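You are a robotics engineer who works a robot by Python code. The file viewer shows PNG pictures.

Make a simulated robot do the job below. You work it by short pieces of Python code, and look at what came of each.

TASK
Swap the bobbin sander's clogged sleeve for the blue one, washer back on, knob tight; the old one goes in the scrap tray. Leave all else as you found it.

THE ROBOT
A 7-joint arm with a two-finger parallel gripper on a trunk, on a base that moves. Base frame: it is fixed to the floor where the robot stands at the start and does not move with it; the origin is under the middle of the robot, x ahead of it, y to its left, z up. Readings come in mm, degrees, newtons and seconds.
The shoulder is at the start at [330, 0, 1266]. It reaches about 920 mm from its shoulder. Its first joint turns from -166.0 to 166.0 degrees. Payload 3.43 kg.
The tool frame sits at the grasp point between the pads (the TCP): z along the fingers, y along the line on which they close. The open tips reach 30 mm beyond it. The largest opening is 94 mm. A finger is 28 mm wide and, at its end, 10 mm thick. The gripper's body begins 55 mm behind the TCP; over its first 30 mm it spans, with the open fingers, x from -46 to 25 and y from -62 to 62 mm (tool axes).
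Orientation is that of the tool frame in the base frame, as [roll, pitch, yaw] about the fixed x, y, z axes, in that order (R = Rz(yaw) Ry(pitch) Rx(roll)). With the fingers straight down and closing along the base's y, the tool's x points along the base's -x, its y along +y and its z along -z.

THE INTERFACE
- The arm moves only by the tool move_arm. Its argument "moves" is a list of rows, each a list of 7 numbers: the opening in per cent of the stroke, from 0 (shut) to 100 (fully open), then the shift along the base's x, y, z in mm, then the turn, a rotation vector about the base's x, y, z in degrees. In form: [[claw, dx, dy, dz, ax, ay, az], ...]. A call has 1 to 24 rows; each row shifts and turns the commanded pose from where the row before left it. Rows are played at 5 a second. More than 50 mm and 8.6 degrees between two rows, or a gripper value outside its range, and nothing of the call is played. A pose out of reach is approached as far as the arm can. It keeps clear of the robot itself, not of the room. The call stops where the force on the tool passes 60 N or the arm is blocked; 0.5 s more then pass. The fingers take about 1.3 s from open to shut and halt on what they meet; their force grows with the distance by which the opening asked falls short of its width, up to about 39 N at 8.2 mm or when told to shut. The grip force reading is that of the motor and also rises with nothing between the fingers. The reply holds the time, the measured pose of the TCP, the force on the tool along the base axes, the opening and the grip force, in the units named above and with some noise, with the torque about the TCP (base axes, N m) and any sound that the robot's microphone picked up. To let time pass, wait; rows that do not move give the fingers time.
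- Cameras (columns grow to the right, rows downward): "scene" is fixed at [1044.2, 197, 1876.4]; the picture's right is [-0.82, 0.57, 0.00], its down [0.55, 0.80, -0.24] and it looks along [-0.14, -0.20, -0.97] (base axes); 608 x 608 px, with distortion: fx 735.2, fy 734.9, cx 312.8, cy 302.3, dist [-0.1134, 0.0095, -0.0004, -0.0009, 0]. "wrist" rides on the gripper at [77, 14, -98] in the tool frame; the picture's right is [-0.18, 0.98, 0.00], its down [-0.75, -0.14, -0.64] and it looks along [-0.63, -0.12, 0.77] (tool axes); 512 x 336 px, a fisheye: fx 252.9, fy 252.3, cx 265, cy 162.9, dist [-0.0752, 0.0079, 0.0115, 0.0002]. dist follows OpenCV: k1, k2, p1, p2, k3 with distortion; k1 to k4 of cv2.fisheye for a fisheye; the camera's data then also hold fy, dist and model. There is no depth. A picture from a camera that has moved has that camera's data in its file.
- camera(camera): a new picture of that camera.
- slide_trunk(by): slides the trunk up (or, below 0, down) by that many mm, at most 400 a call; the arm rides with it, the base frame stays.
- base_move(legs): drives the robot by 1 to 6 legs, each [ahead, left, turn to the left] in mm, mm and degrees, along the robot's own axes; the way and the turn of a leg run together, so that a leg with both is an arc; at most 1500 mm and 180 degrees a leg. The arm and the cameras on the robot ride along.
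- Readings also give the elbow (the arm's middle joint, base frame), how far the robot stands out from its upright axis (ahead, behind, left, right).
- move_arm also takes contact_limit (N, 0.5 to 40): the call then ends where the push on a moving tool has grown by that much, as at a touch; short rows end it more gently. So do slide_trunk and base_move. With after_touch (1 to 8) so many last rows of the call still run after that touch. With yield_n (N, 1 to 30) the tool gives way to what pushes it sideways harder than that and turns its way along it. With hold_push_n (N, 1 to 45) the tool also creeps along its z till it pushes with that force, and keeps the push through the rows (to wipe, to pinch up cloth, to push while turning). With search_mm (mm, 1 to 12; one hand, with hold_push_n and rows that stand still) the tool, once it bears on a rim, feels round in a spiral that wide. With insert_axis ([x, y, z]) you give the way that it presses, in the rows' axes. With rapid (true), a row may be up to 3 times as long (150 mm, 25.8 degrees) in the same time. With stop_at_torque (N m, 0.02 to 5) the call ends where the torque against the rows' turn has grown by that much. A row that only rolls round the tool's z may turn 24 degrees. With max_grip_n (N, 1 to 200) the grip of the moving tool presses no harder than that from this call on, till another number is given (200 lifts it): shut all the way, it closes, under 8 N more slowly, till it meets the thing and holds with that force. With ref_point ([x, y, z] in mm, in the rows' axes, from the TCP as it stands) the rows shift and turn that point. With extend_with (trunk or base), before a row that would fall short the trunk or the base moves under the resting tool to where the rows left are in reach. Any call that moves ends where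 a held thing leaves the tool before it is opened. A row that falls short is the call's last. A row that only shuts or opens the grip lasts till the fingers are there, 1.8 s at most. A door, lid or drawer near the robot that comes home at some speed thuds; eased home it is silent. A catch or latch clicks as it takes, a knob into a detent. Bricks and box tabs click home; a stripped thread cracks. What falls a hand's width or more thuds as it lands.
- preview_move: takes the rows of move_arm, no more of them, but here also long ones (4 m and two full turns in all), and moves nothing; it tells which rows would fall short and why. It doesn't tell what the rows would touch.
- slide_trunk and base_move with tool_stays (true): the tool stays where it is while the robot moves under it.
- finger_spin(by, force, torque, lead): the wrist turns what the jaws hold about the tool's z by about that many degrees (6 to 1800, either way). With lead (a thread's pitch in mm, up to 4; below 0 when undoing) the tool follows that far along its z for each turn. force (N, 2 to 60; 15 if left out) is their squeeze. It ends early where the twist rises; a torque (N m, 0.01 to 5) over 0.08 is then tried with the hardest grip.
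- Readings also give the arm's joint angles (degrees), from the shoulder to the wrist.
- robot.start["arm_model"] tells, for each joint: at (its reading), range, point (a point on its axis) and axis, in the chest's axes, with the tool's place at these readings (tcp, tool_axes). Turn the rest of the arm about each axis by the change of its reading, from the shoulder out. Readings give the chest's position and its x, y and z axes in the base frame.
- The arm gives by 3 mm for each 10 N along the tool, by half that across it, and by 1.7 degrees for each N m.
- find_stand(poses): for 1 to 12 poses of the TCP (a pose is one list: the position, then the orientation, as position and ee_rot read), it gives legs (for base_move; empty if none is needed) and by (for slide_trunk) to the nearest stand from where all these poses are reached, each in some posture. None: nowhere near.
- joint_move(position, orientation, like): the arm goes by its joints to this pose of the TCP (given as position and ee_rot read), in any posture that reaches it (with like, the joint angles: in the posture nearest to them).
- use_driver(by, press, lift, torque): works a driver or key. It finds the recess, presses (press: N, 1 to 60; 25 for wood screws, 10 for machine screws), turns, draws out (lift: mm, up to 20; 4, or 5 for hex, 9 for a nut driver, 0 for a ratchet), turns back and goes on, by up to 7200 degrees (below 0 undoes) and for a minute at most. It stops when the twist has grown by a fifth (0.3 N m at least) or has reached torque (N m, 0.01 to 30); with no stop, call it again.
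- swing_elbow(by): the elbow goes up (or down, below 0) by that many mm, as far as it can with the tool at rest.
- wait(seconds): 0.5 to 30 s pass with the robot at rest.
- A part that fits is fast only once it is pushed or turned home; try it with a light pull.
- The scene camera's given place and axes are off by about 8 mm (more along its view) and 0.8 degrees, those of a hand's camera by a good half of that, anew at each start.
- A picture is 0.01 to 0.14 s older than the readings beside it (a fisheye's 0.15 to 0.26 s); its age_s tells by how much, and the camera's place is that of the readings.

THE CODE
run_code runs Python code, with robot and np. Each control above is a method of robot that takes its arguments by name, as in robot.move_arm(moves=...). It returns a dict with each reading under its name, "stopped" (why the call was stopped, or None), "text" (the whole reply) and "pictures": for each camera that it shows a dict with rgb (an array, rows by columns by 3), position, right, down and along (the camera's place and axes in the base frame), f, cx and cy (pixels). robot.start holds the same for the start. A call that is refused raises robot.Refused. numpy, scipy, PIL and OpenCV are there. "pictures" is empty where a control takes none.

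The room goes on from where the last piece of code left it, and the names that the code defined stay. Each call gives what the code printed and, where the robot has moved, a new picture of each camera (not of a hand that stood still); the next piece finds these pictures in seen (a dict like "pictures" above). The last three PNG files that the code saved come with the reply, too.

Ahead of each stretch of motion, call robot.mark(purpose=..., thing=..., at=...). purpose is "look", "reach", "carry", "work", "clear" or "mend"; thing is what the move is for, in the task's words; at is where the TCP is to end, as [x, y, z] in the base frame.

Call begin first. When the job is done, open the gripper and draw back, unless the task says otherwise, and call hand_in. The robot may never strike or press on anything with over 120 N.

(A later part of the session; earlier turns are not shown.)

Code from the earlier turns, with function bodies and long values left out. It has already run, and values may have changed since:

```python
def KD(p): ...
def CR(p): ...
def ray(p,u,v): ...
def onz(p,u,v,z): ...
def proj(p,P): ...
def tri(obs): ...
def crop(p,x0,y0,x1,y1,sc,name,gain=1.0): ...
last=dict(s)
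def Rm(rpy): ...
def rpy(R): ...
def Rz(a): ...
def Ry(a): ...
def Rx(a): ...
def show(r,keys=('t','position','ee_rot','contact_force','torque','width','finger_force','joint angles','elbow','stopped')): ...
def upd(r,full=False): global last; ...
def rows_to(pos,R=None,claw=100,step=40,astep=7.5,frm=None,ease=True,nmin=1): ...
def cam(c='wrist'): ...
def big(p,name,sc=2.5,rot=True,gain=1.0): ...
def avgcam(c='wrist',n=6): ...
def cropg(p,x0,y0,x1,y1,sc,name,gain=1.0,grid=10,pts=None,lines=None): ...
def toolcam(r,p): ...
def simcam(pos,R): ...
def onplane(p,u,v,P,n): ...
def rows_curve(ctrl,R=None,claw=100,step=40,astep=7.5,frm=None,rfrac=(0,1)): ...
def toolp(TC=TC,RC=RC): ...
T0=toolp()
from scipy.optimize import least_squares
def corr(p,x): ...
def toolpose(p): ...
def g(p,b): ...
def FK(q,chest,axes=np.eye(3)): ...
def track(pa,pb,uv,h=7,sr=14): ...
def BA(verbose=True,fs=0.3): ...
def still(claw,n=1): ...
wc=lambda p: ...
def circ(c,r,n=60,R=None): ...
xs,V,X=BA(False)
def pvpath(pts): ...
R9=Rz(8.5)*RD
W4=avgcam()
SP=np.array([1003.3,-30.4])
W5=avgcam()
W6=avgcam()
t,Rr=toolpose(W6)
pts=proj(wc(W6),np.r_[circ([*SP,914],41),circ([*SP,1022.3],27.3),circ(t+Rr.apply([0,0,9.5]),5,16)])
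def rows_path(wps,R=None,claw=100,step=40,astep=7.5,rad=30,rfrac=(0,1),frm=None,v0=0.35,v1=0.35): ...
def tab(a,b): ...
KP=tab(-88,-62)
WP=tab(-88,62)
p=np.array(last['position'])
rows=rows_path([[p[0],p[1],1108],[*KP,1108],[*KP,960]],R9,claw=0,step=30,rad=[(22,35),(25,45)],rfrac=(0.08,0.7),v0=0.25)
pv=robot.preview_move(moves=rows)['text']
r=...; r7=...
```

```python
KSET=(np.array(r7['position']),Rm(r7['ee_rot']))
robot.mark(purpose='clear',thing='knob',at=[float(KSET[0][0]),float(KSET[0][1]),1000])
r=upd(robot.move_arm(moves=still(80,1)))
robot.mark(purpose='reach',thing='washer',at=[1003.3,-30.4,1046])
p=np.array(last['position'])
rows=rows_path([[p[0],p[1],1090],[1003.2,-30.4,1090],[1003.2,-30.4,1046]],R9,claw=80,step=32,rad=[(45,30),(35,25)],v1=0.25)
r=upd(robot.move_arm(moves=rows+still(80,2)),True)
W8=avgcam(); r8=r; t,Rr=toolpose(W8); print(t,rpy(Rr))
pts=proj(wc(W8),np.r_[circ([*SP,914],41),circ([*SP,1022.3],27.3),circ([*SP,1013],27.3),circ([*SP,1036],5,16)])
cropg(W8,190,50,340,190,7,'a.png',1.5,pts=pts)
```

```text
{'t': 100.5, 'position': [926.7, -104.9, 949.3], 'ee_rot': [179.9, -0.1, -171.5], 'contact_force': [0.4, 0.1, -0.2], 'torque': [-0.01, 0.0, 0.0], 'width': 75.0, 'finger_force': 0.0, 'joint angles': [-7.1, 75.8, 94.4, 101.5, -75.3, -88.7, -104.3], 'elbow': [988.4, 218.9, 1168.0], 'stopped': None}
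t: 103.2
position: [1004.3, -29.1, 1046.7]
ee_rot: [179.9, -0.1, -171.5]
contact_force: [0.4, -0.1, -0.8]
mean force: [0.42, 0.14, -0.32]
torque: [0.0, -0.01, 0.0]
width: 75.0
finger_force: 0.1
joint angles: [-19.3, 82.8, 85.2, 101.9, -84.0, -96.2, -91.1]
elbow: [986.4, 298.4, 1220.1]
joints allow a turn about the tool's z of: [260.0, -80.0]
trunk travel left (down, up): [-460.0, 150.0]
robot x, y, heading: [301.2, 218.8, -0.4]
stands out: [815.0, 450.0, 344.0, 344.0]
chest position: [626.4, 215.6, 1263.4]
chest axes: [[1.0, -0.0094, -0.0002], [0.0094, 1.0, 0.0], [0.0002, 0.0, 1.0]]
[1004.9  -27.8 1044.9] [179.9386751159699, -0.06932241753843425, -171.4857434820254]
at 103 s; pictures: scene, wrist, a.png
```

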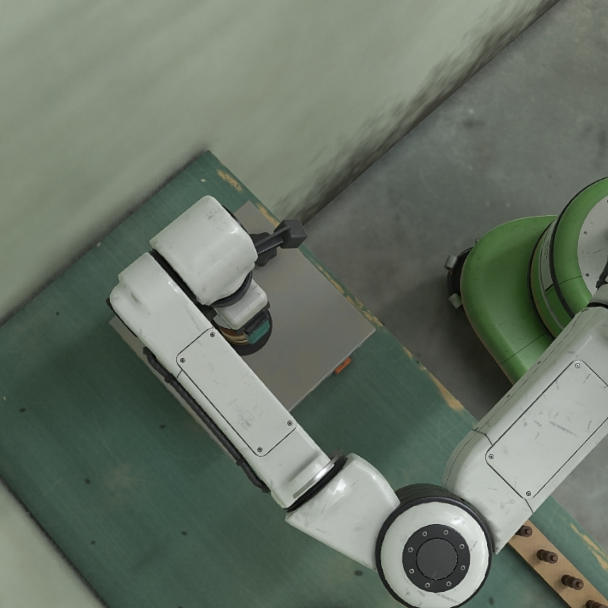

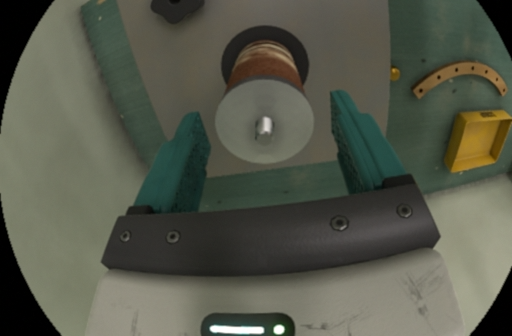

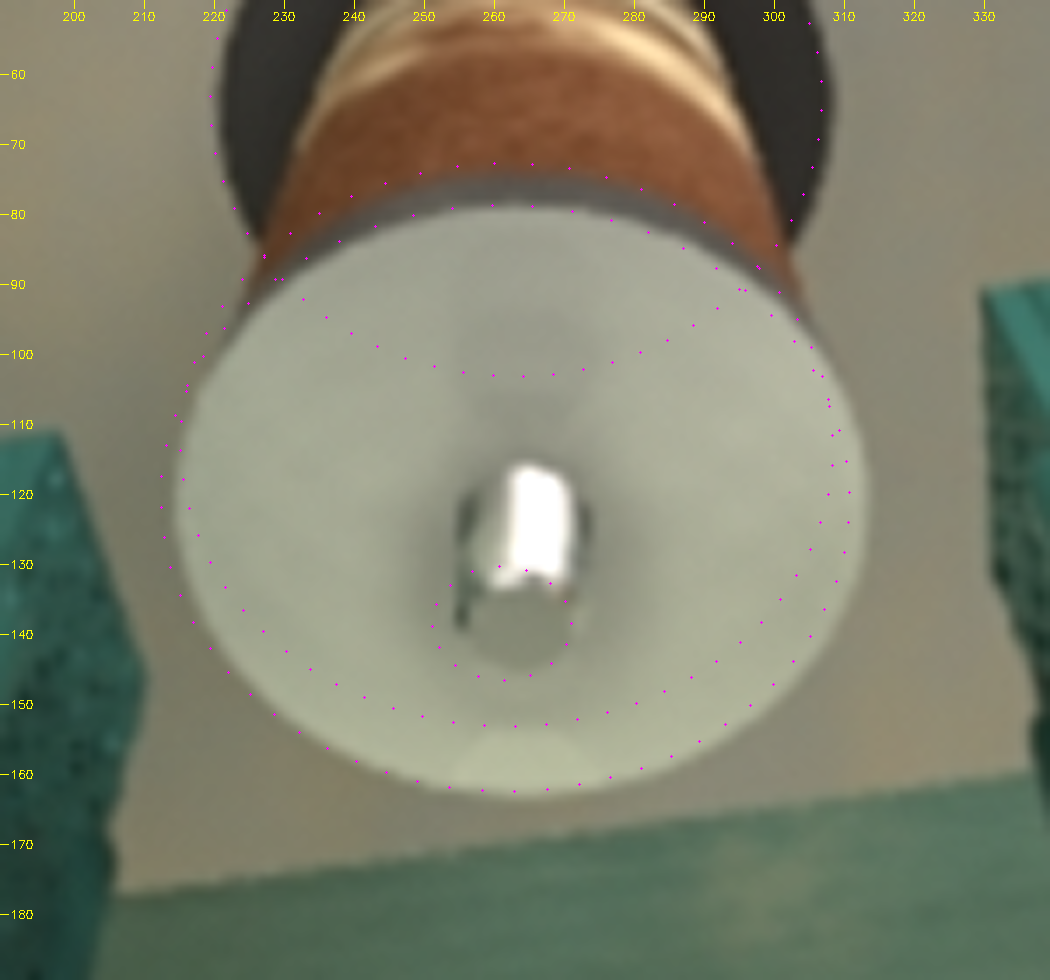

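```python
from scipy.ndimage import map_coordinates, gaussian_filter
def intool(p):
    q=corr(T0,xs[7:14]); q['rgb']=p['rgb']; return q
def edges(q,P,Pn,w=4,minc=6):
    im=np.stack([gaussian_filter(q['rgb'][...,k].astype(float),0.6) for k in range(3)],-1)
    a=proj(q,P); b=proj(q,Pn); out=[]; ok=[]
    for i in range(len(a)):
        n=b[i]-a[i]; n/=np.linalg.norm(n); sgrid=np.arange(-w-1,w+1.01,0.1)
        pts=a[i]+sgrid[:,None]*n
        v=np.stack([map_coordinates(im[...,k],[pts[:,1],pts[:,0]],order=1,mode='nearest') for k in range(3)],-1)
        gr=np.linalg.norm(v[20:]-v[:-20],axis=1); j=gr.argmax()
        out.append(pts[j+10]); ok.append(gr[j]>minc and 0<j<len(gr)-1)
    return np.array(out),np.array(ok)
def fitcirc(q,c,rad,angs=None,free='xyz',w=4,minc=6,it=3,R=None):
    angs=np.radians(np.arange(0,360,4) if angs is None else np.array(angs,float)); U=np.c_[np.cos(angs),np.sin(angs),0*angs]
    nz=np.array([0,0,1.])
    if R is not None: U=R.apply(U); nz=R.apply(nz)
    x=np.r_[np.array(c,float),rad]; idx=['xyzr'.index(k) for k in free]
    for k in range(it):
        E,ok=edges(q,x[:3]+x[3]*U,x[:3]+(x[3]+.5)*U,w if k==0 else 2.0,minc); E=E[ok]
        D=np.array([ray(q,*e)[1] for e in E]); o=np.array(q['position'])
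        def res(y):
            z=x.copy(); z[idx]=y; tt=((z[:3]-o)@nz)/(D@nz); Q=o+D*tt[:,None]
            return (np.linalg.norm(Q-z[:3],axis=1)-z[3])/tt*150
        sol=least_squares(res,x[idx],loss='cauchy',f_scale=0.2); x[idx]=sol.x
    return np.round(x,2).tolist(),round(float(np.median(np.abs(sol.fun))),3),len(E),E
q=intool(W8)
f=fitcirc(q,[1,-1.3,22.6],27.3,free='xyr'); print(f[:3])
print(fitcirc(q,[1,-1.3,22.6],27.5,free='xyz')[:3])
print('ring',fitcirc(q,[1,-1.3,131],41,angs=np.arange(-110,111,4),free='xyr')[:3])
for nm,W,zz in (('W4',W4,142),('W5',W5,146.6),('W6',W6,153.3)):
    t,Rr=toolpose(W); f=fitcirc(wc(W),[*SP,913.8],41,angs=rpy(Rr)[2]+np.arange(-110,111,4),free='xyr'); print(nm,f[:3])
```

```text
([1.41, -1.1, 22.6, 27.47], 0.094, 90)
([1.33, -1.11, 22.74, 27.5], 0.079, 90)
ring ([0.41, -1.4, 131.0, 41.22], 0.067, 55)
W4 ([1004.17, -30.89, 913.8, 41.28], 0.067, 56)
W5 ([1004.2, -31.14, 913.8, 41.51], 0.072, 56)
W6 ([1003.85, -30.31, 913.8, 41.31], 0.069, 56)
at 103 s; pictures: none, as the robot has not moved
```

```python
d=R9.apply([1.2,-1.1,-0.7])
r=upd(robot.move_arm(moves=[[66,*map(float,d),0,0,0]]+still(0,2),max_grip_n=18))
W9=avgcam(); r9=r
print(fitcirc(intool(W9),[0,0,23.4],27.5,angs=np.r_[-50:51:3,130:231:3],free='xyz')[:3])
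if 50<r['width']<57:
    robot.mark(purpose='carry',thing='washer',at=[float(WP[0]),float(WP[1]),946])
    r=upd(robot.move_arm(moves=[[0,0,0,k,0,0,0] for k in (3,5,7,9,10)]))
    W10=avgcam(); r10=r; cropg(W10,180,20,350,190,6,'a.png',1.5)
    print(fitcirc(intool(W10),[0,0,23.4],27.5,angs=np.r_[-50:51:3,130:231:3],free='xyz')[:3])
```

```text
{'t': 105.0, 'position': [1002.7, -30.6, 1047.6], 'ee_rot': [180.0, 0.0, -171.5], 'contact_force': [-0.6, 0.0, 0.9], 'torque': [-0.02, 0.01, 0.01], 'width': 55.2, 'finger_force': 18.6, 'joint angles': [-19.0, 82.8, 85.0, 101.8, -83.9, -96.3, -91.2], 'elbow': [990.2, 296.6, 1220.9], 'stopped': None}
([-0.22, -0.01, 23.11, 27.5], 0.122, 68)
{'t': 106.4, 'position': [1000.8, -31.1, 1081.0], 'ee_rot': [-179.9, 0.1, -171.4], 'contact_force': [0.4, -0.3, 0.4], 'torque': [-0.03, 0.04, 0.0], 'width': 55.1, 'finger_force': 19.2, 'joint angles': [-18.7, 85.8, 82.6, 102.1, -87.3, -98.0, -92.0], 'elbow': [990.8, 294.5, 1242.6], 'stopped': None}
([-0.35, 0.06, 23.2, 27.5], 0.098, 68)
at 106 s; pictures: scene, wrist, a.png
```

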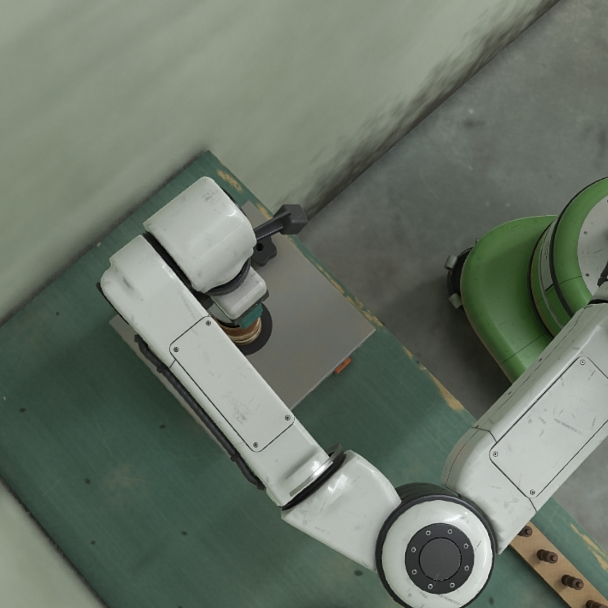

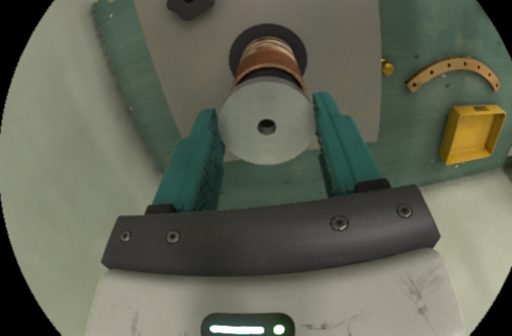

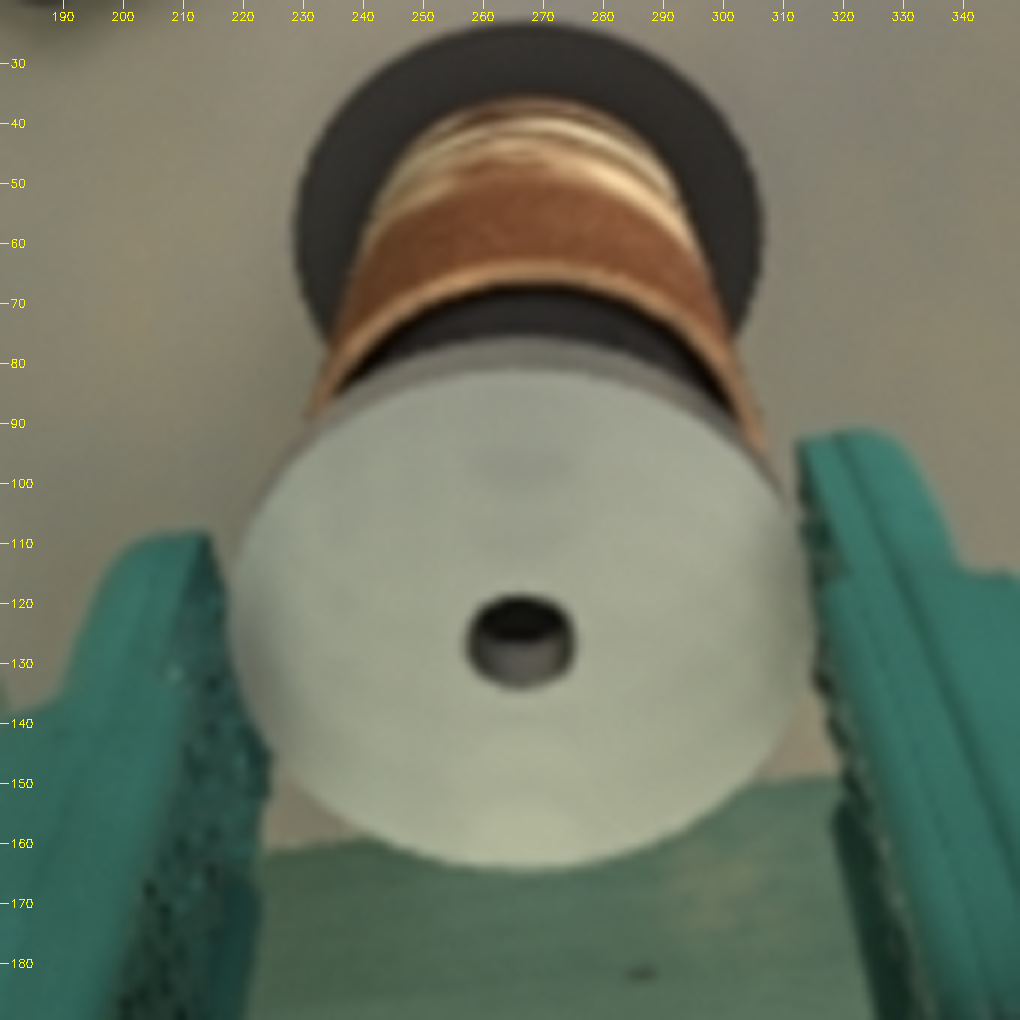

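```python
rows=rows_path([[*WP,1084],[*WP,955]],R9,claw=0,step=32,rad=[(28,50)])
r=upd(robot.move_arm(moves=rows))
r=upd(robot.move_arm(moves=[[0,0,0,-2,0,0,0]]*7,contact_limit=3),True)
W11=avgcam(); r11=r; print(toolpose(W11)[0]); cropg(W11,180,20,350,190,6,'a.png',1.5)
print(fitcirc(intool(W11),[0,0,23.4],27.5,angs=np.r_[-50:51:3,130:231:3],free='xyz')[:3])
```

```text
{'t': 108.0, 'position': [906.5, 17.3, 1016.9], 'ee_rot': [179.9, -0.1, -171.2], 'contact_force': [-0.6, 0.5, 0.4], 'torque': [-0.02, -0.02, -0.01], 'width': 40.1, 'finger_force': 0.1, 'joint angles': [-26.2, 78.7, 90.0, 122.6, -80.5, -96.1, -105.2], 'elbow': [970.1, 340.2, 1193.1], 'stopped': 'stopped in row 7: the held thing left the tool; the commanded pose is now the measured one'}
t: 109.8
position: [906.6, 17.2, 1003.1]
ee_rot: [179.8, -0.2, -171.3]
contact_force: [0.5, 0.0, 0.6]
torque: [0.0, 0.0, -0.01]
width: 0.0
finger_force: 30.1
joint angles: [-26.5, 77.5, 91.6, 122.2, -78.8, -95.4, -104.6]
elbow: [966.0, 338.7, 1188.6]
joints allow a turn about the tool's z of: [280.0, -70.0]
trunk travel left (down, up): [-461.0, 149.0]
robot x, y, heading: [301.2, 218.8, -0.4]
stands out: [756.0, 450.0, 344.0, 344.0]
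chest position: [625.4, 216.6, 1266.4]
chest axes: [[1.0, -0.0095, -0.0002], [0.0095, 1.0, -0.0001], [0.0002, 0.0001, 1.0]]
[ 908.1   19.4 1002.8]
([-4.45, 0.64, 29.66, 27.5], 0.156, 7)
at 110 s; pictures: scene, wrist, a.png
```

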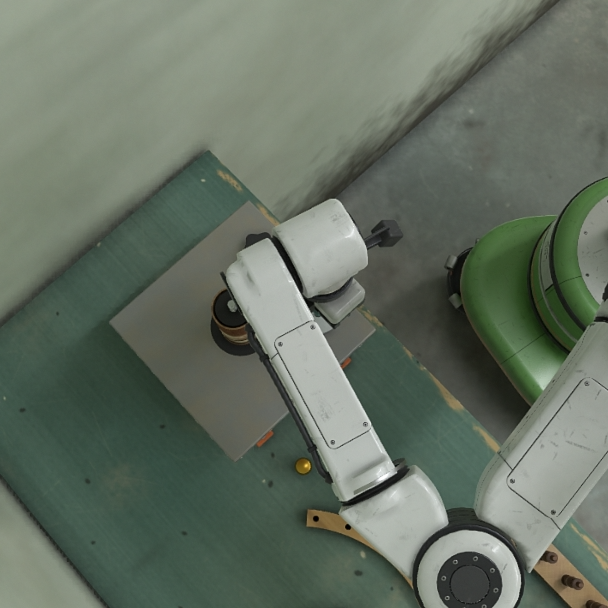

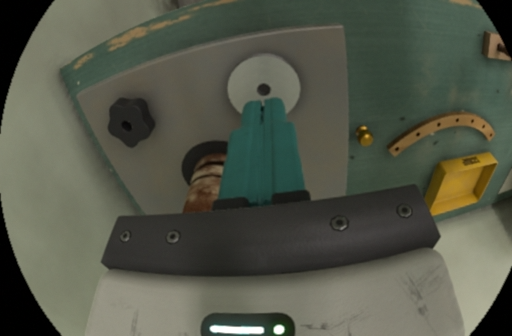

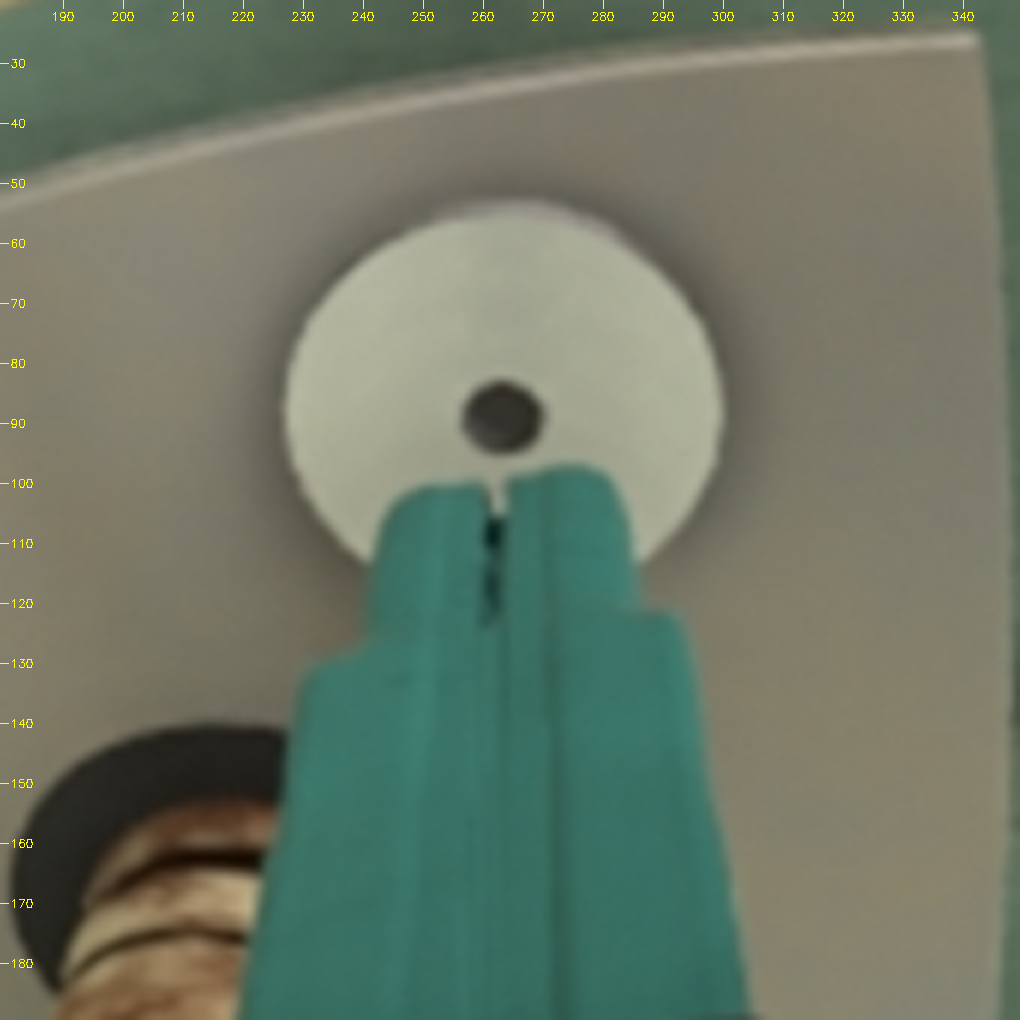

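```python
t,Rr=toolpose(W11)
c0=onz(wc(W11),263.3,89,921.8); print(c0)
f=fitcirc(wc(W11),c0,27.5,angs=rpy(Rr)[2]+np.r_[-125:-40:3,40:126:3],free='xyz'); print(f[:3])
print(fitcirc(wc(W11),[*f[0][:2],921.8],5.3,free='xyr',w=2)[:3])
robot.mark(purpose='reach',thing='clogged sleeve',at=[1003,-30.6,1004])
p=np.array(last['position'])
rows=rows_path([[p[0]+8,p[1]-4,1088],[1002.8,-30.6,1088],[1002.8,-30.6,1060]],R9,claw=82,step=26,rad=[(40,30),(30,20)])
r=upd(robot.move_arm(moves=rows,max_grip_n=200))
if r['stopped'] is None and r['width']>74:
    rows=rows_to([1002.8,-30.6,1004],R9,claw=82,step=16)
    r=upd(robot.move_arm(moves=rows+still(82,2)),True)
    W12=avgcam(); r12=r; t,Rr=toolpose(W12); print(t,rpy(Rr))
    cropg(W12,170,60,370,220,6,'a.png',1.7)
```

```text
[909.9  17.3 921.8]
([909.61, 17.36, 923.06, 27.5], 0.111, 58)
([910.2, 17.31, 921.8, 5.04], 0.065, 90)
{'t': 112.3, 'position': [1003.0, -29.8, 1060.3], 'ee_rot': [180.0, 0.2, -171.4], 'contact_force': [0.0, 0.3, -0.5], 'torque': [-0.01, 0.0, 0.01], 'width': 77.0, 'finger_force': 0.1, 'joint angles': [-19.2, 86.2, 86.5, 102.0, -86.8, -94.4, -91.7], 'elbow': [988.4, 299.4, 1244.1], 'stopped': None}
t: 113.8
position: [1001.3, -31.4, 1003.9]
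ee_rot: [-179.8, -0.2, -171.3]
contact_force: [-0.6, 0.0, -0.2]
mean force: [-0.28, 0.23, -0.17]
torque: [0.01, 0.04, -0.01]
width: 77.0
finger_force: 0.1
joint angles: [-19.6, 81.8, 91.1, 101.2, -81.9, -90.4, -90.9]
elbow: [989.6, 297.5, 1210.1]
joints allow a turn about the tool's z of: [260.0, -90.0]
trunk travel left (down, up): [-461.0, 149.0]
robot x, y, heading: [301.2, 218.8, -0.4]
stands out: [814.0, 450.0, 344.0, 344.0]
chest position: [625.5, 216.5, 1266.0]
chest axes: [[1.0, -0.0095, -0.0002], [0.0095, 1.0, 0.0], [0.0002, 0.0, 1.0]]
[1003.6  -30.1 1004.2] [-179.77445265008606, -0.09700018317899775, -171.47776537727304]
at 114 s; pictures: scene, wrist, a.png
```

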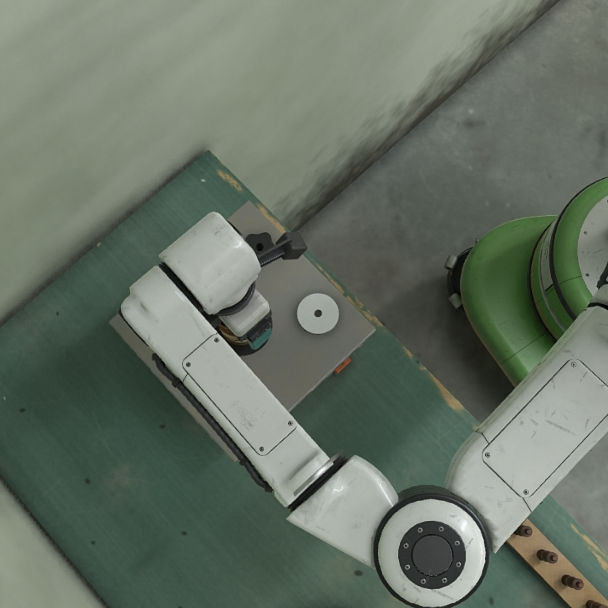

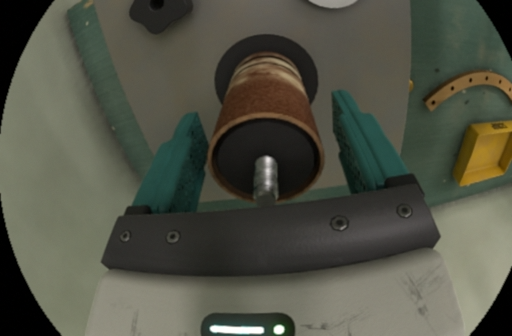

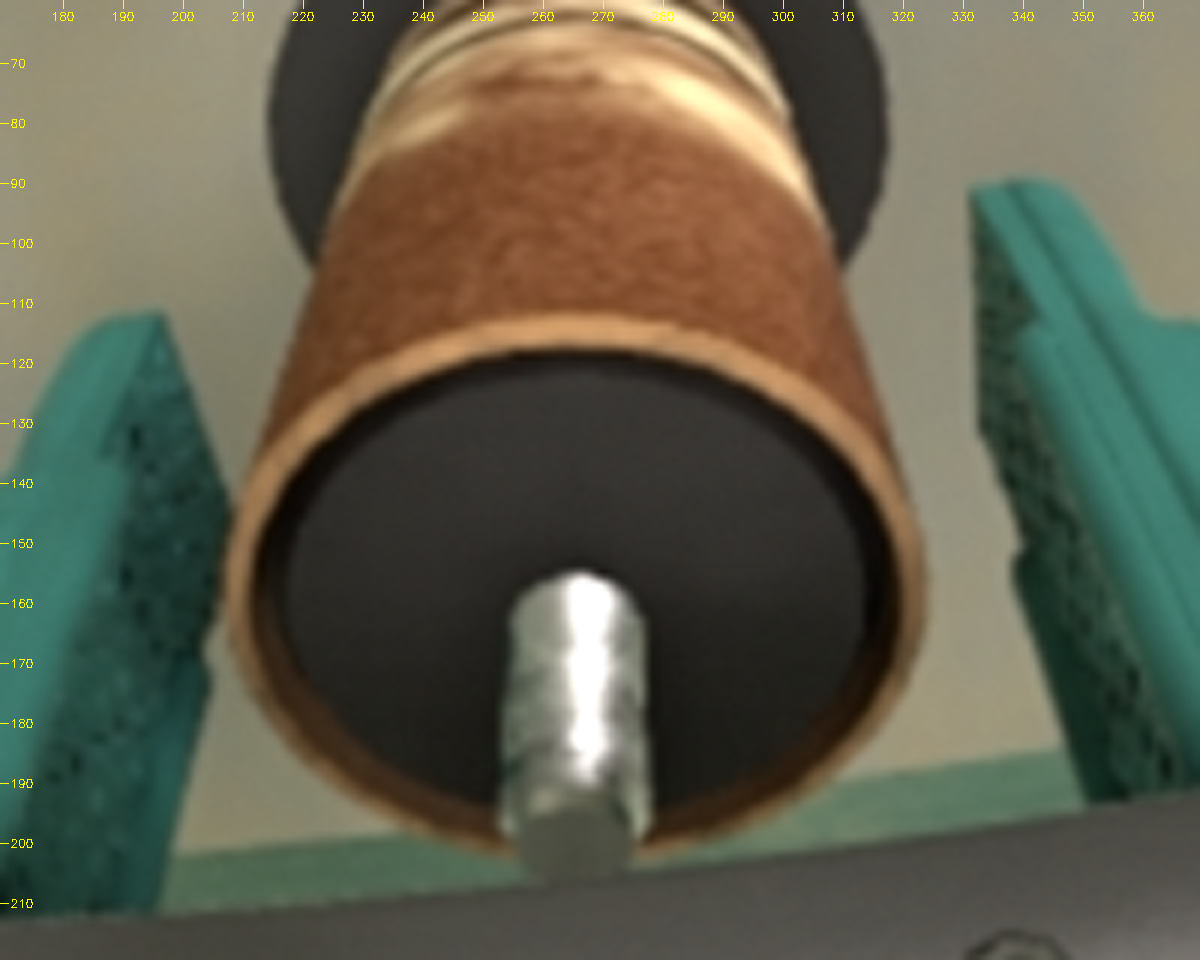

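```python
q=intool(W12)
print('outer',fitcirc(q,[0,0,-10],26.8,angs=np.r_[-160:161:4],free='xyz',w=2.5)[:3])
print('inner',fitcirc(q,[0,0,-10],24.8,angs=np.r_[-130:131:4],free='xyr',w=2.5)[:3])
print('drum',fitcirc(q,[0,0,-9],22,angs=np.r_[-110:111:4],free='xyr',w=2,minc=3)[:3])
def ringtool(W,angs=np.arange(-110,111,4),free='xyz'):
    t,Rr=toolpose(W); c=Rr.inv().apply(np.array([1004,-30.7,913.8])-t)
    return fitcirc(intool(W),c,41.3,angs=angs,free=free,R=None)[:3]
print('ring',ringtool(W12))
robot.mark(purpose='work',thing='clogged sleeve',at=[1003,-30.6,1145])
r=upd(robot.move_arm(moves=still(52,1)+still(52,1)))
if 50<r['width']<56:
    r=upd(robot.move_arm(moves=[[52,0,0,k,0,0,0] for k in (2,3,5,5,5)]))
    W13=avgcam(); r13=r; q=intool(W13)
    print('outer',fitcirc(q,[0,0,-10],26.8,angs=np.r_[-160:161:4],free='xyz',w=2.5)[:3]); print('ring',ringtool(W13))
```

```text
outer ([0.27, -0.4, -9.39, 26.8], 0.127, 69)
inner ([0.25, -0.49, -10.0, 24.8], 0.145, 61)
drum ([0.45, -0.46, -9.0, 21.95], 0.093, 56)
ring ([-0.94, -0.35, 90.15, 41.3], 0.064, 55)
{'t': 115.8, 'position': [1003.5, -31.9, 1004.5], 'ee_rot': [-179.8, -0.2, -171.2], 'contact_force': [0.4, 0.1, 0.4], 'torque': [-0.01, -0.01, 0.01], 'width': 53.9, 'finger_force': 22.8, 'joint angles': [-19.4, 81.8, 91.0, 101.1, -81.9, -90.4, -90.9], 'elbow': [985.8, 296.8, 1211.8], 'stopped': None}
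{'t': 117.1, 'position': [1002.2, -31.2, 1023.3], 'ee_rot': [179.9, -0.2, -171.4], 'contact_force': [0.2, 1.1, 0.2], 'torque': [-0.01, 0.0, 0.02], 'width': 52.8, 'finger_force': 19.0, 'joint angles': [-19.3, 83.0, 89.3, 101.5, -83.5, -92.1, -91.3], 'elbow': [989.7, 300.3, 1220.3], 'stopped': None}
outer ([-1.38, -0.34, -7.72, 26.8], 0.302, 75)
ring ([-1.43, 0.41, 104.44, 41.3], 0.113, 56)
at 117 s; pictures: scene, wrist
```

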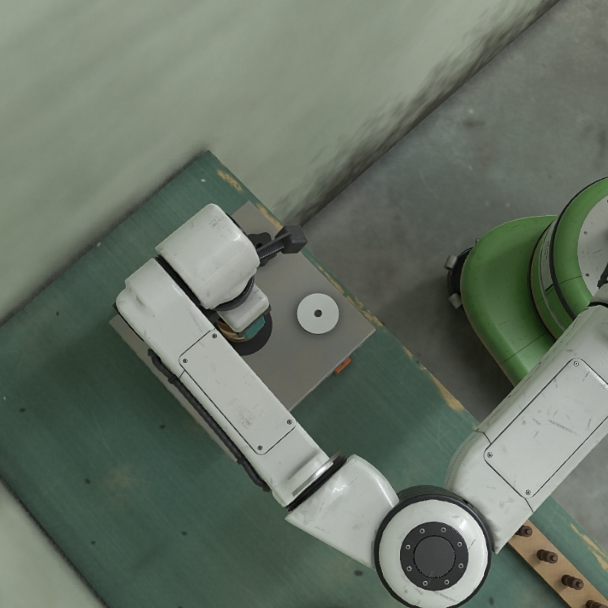

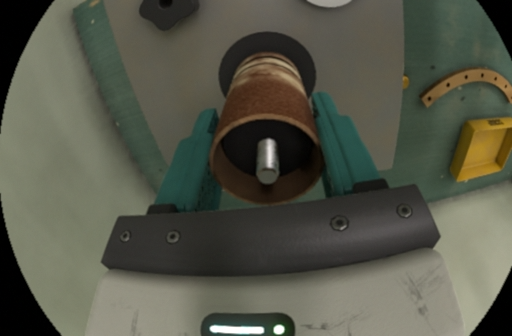

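```python
p=np.array(last['position'])
rowsA=[[52,0,0,k,0,0,0] for k in (8,12,15,15,15,15,18,20)]
pA=p+[0,0,118]
rowsB=rows_path([[p[0],p[1],1168],[1060,150,1150],[1155,462,1010],[1155,462,935]],R9,claw=52,step=44,rad=[(22,35),60,(70,50)],frm=(pA,Rm(last['ee_rot'])),v0=0.5)
print(len(rowsA),len(rowsB))
pv=pvpath([(pA,R9),([p[0],p[1],1168],R9),([1060,150,1150],R9),([1155,462,1010],R9),([1155,462,875],R9)]); print(pv)
def play(rows,**kw):
    for i in range(0,len(rows),24):
        r=upd(robot.move_arm(moves=rows[i:i+24],**kw))
        if r['stopped']: print(r['text']); return False
    return True
if 'every row' in pv:
    if play(rowsA):
        W14=avgcam(); r14=last
        robot.mark(purpose='carry',thing='clogged sleeve',at=[1155,462,876])
        play(rowsB+still(52,2))
        W15=avgcam(); r15=last; big(W15,'a.png',3); cropg(W14,170,0,370,220,5,'b.png',1.7)
```

```text
8 16
every row is in reach
{'t': 119.1, 'position': [1002.7, -30.3, 1143.4], 'ee_rot': [-179.8, -0.2, -171.4], 'contact_force': [0.0, 0.4, -0.7], 'torque': [0.0, 0.02, -0.02], 'width': 52.8, 'finger_force': 19.1, 'joint angles': [-18.4, 93.1, 79.6, 100.1, -95.1, -99.4, -91.6], 'elbow': [988.4, 294.9, 1289.5], 'stopped': None}
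{'t': 121.5, 'position': [1066.4, 166.9, 1139.0], 'ee_rot': [-179.7, -0.4, -171.7], 'contact_force': [0.1, 0.6, 0.5], 'torque': [0.0, 0.01, 0.0], 'width': 52.8, 'finger_force': 18.2, 'joint angles': [-45.4, 89.1, 76.3, 101.8, -92.4, -103.4, -65.5], 'elbow': [914.4, 451.6, 1267.1], 'stopped': "stopped in row 8: the arm was blocked (upper arm on the robot's body); the commanded pose is now the measured one"}
t: 121.5
position: [1066.4, 166.9, 1139.0]
ee_rot: [-179.7, -0.4, -171.7]
contact_force: [0.1, 0.6, 0.5]
torque: [0.0, 0.01, 0.0]
width: 52.8
finger_force: 18.2
joint angles: [-45.4, 89.1, 76.3, 101.8, -92.4, -103.4, -65.5]
elbow: [914.4, 451.6, 1267.1]
joints allow a turn about the tool's z of: [230.0, -10.0]
the upper arm leant on something, up to 49 N
trunk travel left (down, up): [-459.0, 151.0]
robot x, y, heading: [301.2, 218.8, -0.4]
stands out: [875.0, 450.0, 344.0, 344.0]
chest position: [628.0, 216.4, 1263.5]
chest axes: [[1.0, -0.0093, -0.0002], [0.0093, 1.0, 0.0], [0.0002, 0.0, 1.0]]
hardest press of base, trunk or arm so far: 37 N
stops so far: 1
stopped in row 8: the arm was blocked (upper arm on the robot's body); the commanded pose is now the measured one
at 121 s; hardest press of base, trunk or arm so far: 37 N; pictures: scene, wrist, a.png, b.png
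```

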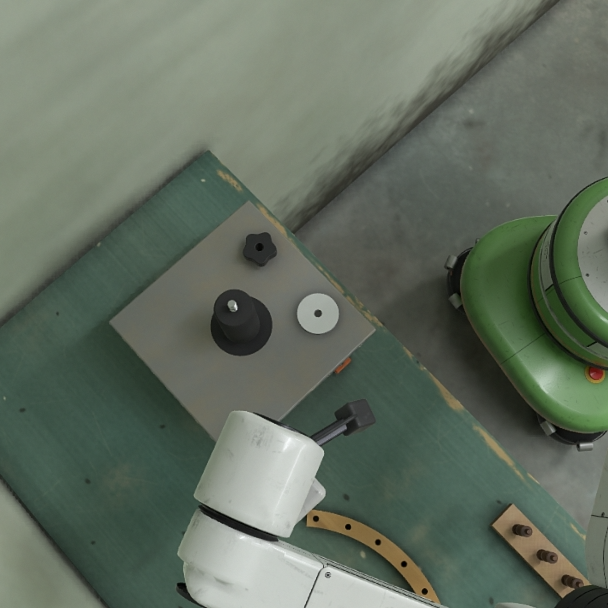

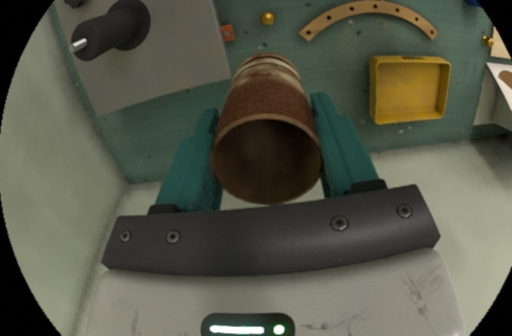

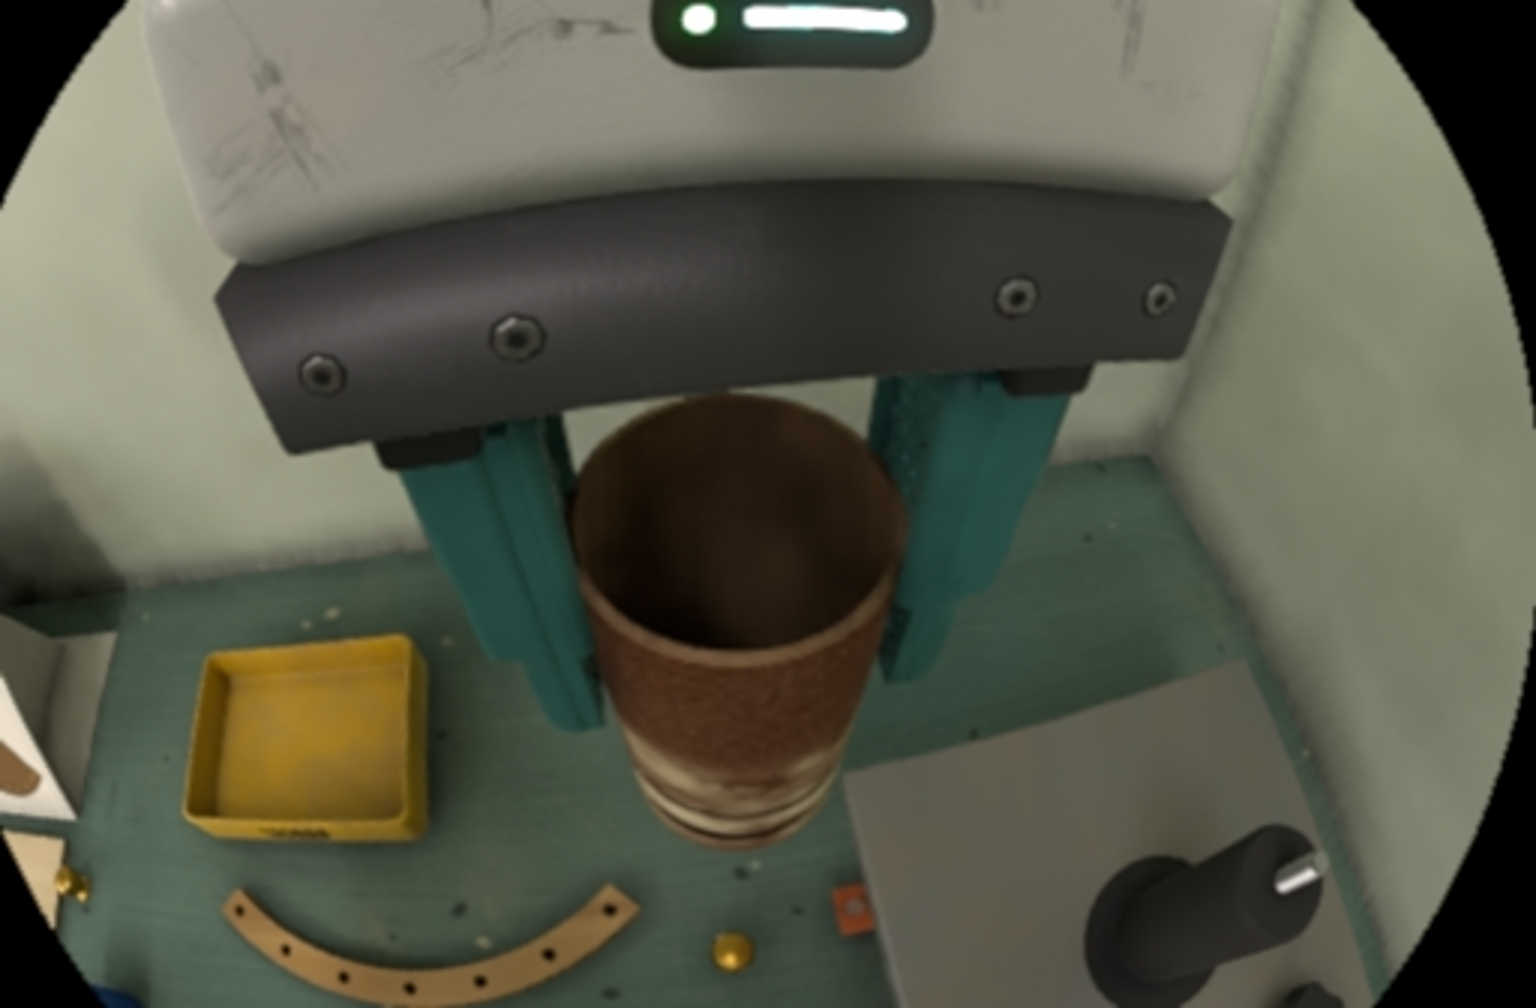

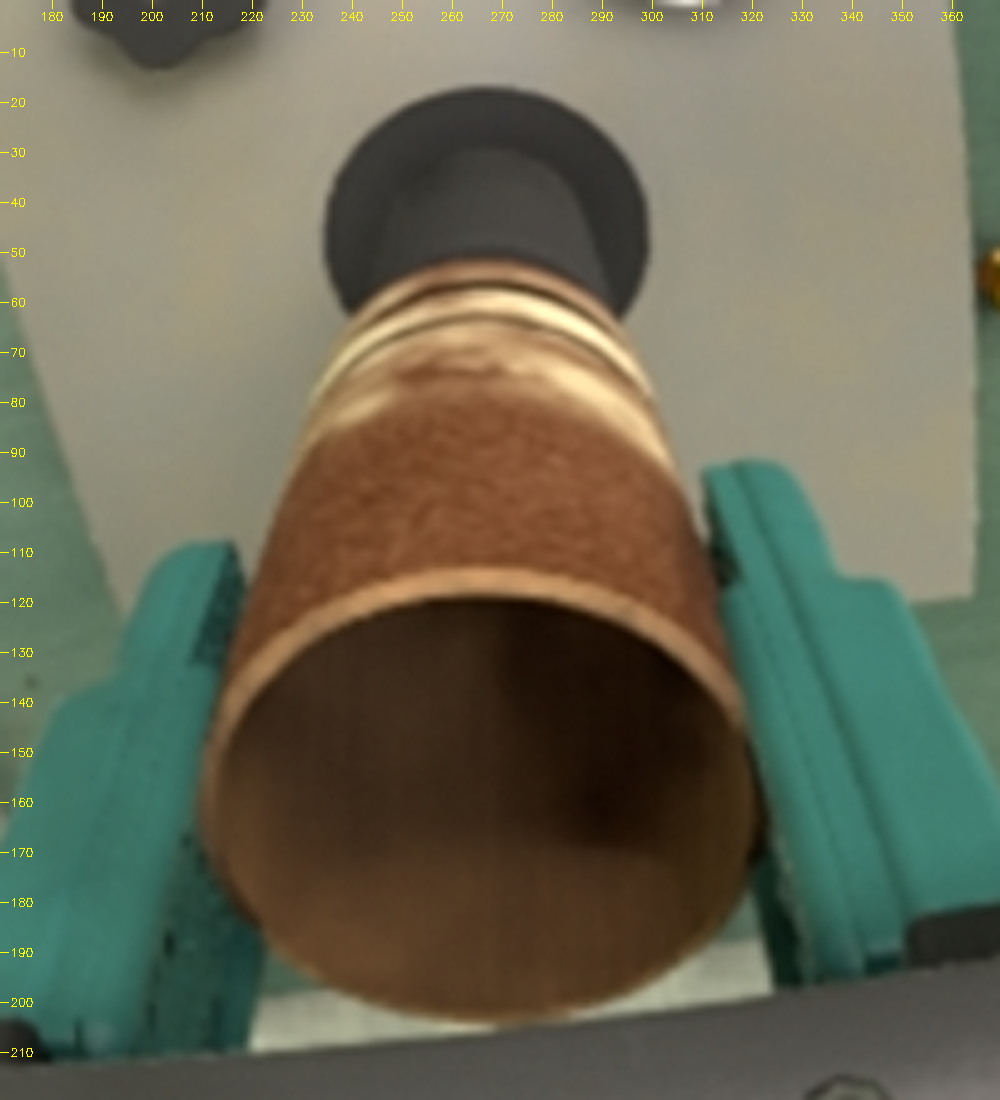

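```python
robot.mark(purpose='mend',thing='upper arm clear of the body',at=[float(a) for a in last['position']])
r=upd(robot.slide_trunk(by=115,tool_stays=True),True)
q=wc(W15)
for k in ('trFR','trFL','trBL','trBR'): print(k,X[k],proj(q,X[k]))
rowsB=rows_path([[1155,462,1010],[1155,462,935]],R9,claw=52,step=36,rad=[(90,55)])
print(robot.preview_move(moves=rowsB+[[52,0,0,-60,0,0,0]])['text'])
```

```text
t: 123.9
position: [1066.2, 168.2, 1139.3]
ee_rot: [-179.7, -0.4, -171.6]
contact_force: [-0.2, -0.2, -0.1]
torque: [0.0, 0.01, 0.01]
width: 52.8
finger_force: 18.0
joint angles: [-47.1, 80.2, 86.0, 103.2, -81.8, -95.9, -64.3]
elbow: [902.6, 454.4, 1314.8]
the upper arm leant on something, up to 24 N
trunk travel left (down, up): [-574.0, 36.0]
robot x, y, heading: [301.2, 218.8, -0.4]
stands out: [872.0, 450.0, 344.0, 343.0]
chest position: [627.6, 215.7, 1375.7]
chest axes: [[1.0, -0.0095, -0.0003], [0.0095, 1.0, -0.0001], [0.0003, 0.0001, 1.0]]
hardest press of base, trunk or arm so far: 37 N
stops so far: 1
trFR [1100.2  360.4  821.9] [[375.1  58.1]]
trFL [1079.2  547.3  820.3] [[450.3  62.8]]
trBL [1211.9  566.   821.5] [[442.3 117.2]]
trBR [1231.8  379.6  824.6] [[374.1 120.9]]
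every row is in reach
at 124 s; hardest press of base, trunk or arm so far: 37 N; pictures: scene, wrist
```

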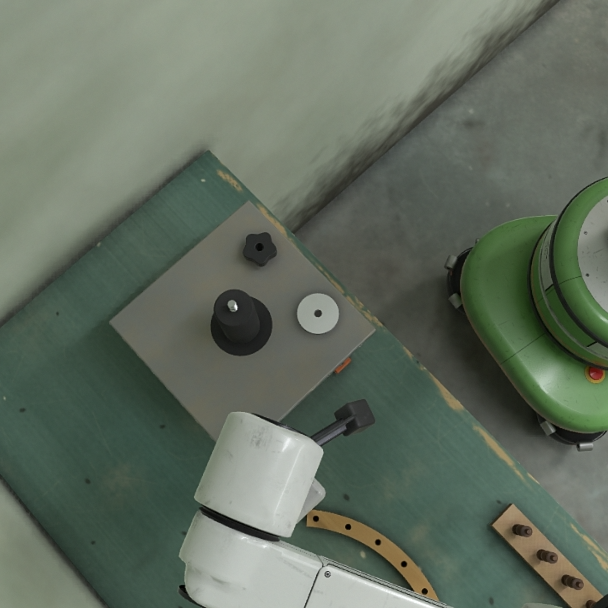

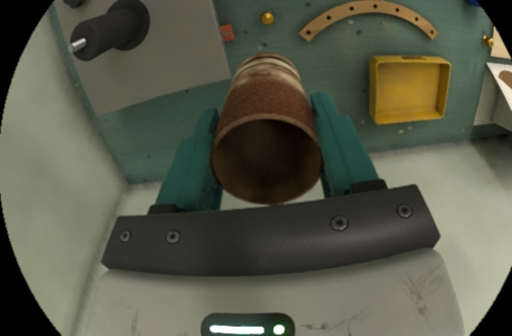

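```python
W16=avgcam(); S16=avgcam('scene')
robot.mark(purpose='carry',thing='clogged sleeve',at=[1155,462,876])
rowsB=rows_path([[1155,462,975],[1155,462,892]],R9,claw=52,step=36,rad=[(80,55)],v1=0.25)
r=upd(robot.move_arm(moves=rowsB),True)
if r['stopped'] is None:
    r=upd(robot.move_arm(moves=[[52,0,0,-2.5,0,0,0]]*10,contact_limit=3),True)
W17=avgcam(); big(W17,'a.png',3)
```

```text
t: 127.7
position: [1155.5, 461.7, 894.4]
ee_rot: [-180.0, -0.2, -171.6]
contact_force: [-0.2, 0.1, -0.1]
torque: [-0.01, 0.03, -0.01]
width: 52.8
finger_force: 17.6
joint angles: [-56.1, 64.7, 93.4, 48.1, -72.8, -71.2, -4.6]
elbow: [848.9, 470.9, 1217.7]
joints allow a turn about the tool's z of: [170.0, -170.0]
trunk travel left (down, up): [-574.0, 36.0]
robot x, y, heading: [301.2, 218.8, -0.4]
stands out: [904.0, 450.0, 365.0, 343.0]
chest position: [626.7, 216.9, 1377.7]
chest axes: [[1.0, -0.0095, -0.0002], [0.0095, 1.0, -0.0001], [0.0002, 0.0001, 1.0]]
hardest press of base, trunk or arm so far: 37 N
stops so far: 1
t: 130.3
position: [1155.2, 463.3, 873.1]
ee_rot: [-179.9, -0.2, -171.6]
contact_force: [0.4, -0.1, 0.0]
torque: [0.03, 0.03, -0.02]
width: 52.7
finger_force: 18.6
joint angles: [-54.4, 62.7, 92.6, 43.8, -72.2, -69.2, -2.2]
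elbow: [851.0, 459.7, 1207.5]
joints allow a turn about the tool's z of: [170.0, -170.0]
trunk travel left (down, up): [-573.0, 37.0]
robot x, y, heading: [301.2, 218.8, -0.4]
stands out: [904.0, 450.0, 359.0, 343.0]
chest position: [626.7, 216.9, 1377.6]
chest axes: [[1.0, -0.0095, -0.0002], [0.0095, 1.0, -0.0001], [0.0002, 0.0001, 1.0]]
hardest press of base, trunk or arm so far: 37 N
stops so far: 1
stopped in row 10: the force on the tool changed by as much as was asked; the commanded pose now lies on the row's line, as far along as the tool got
at 130 s; hardest press of base, trunk or arm so far: 37 N; pictures: scene, wrist, a.png
```

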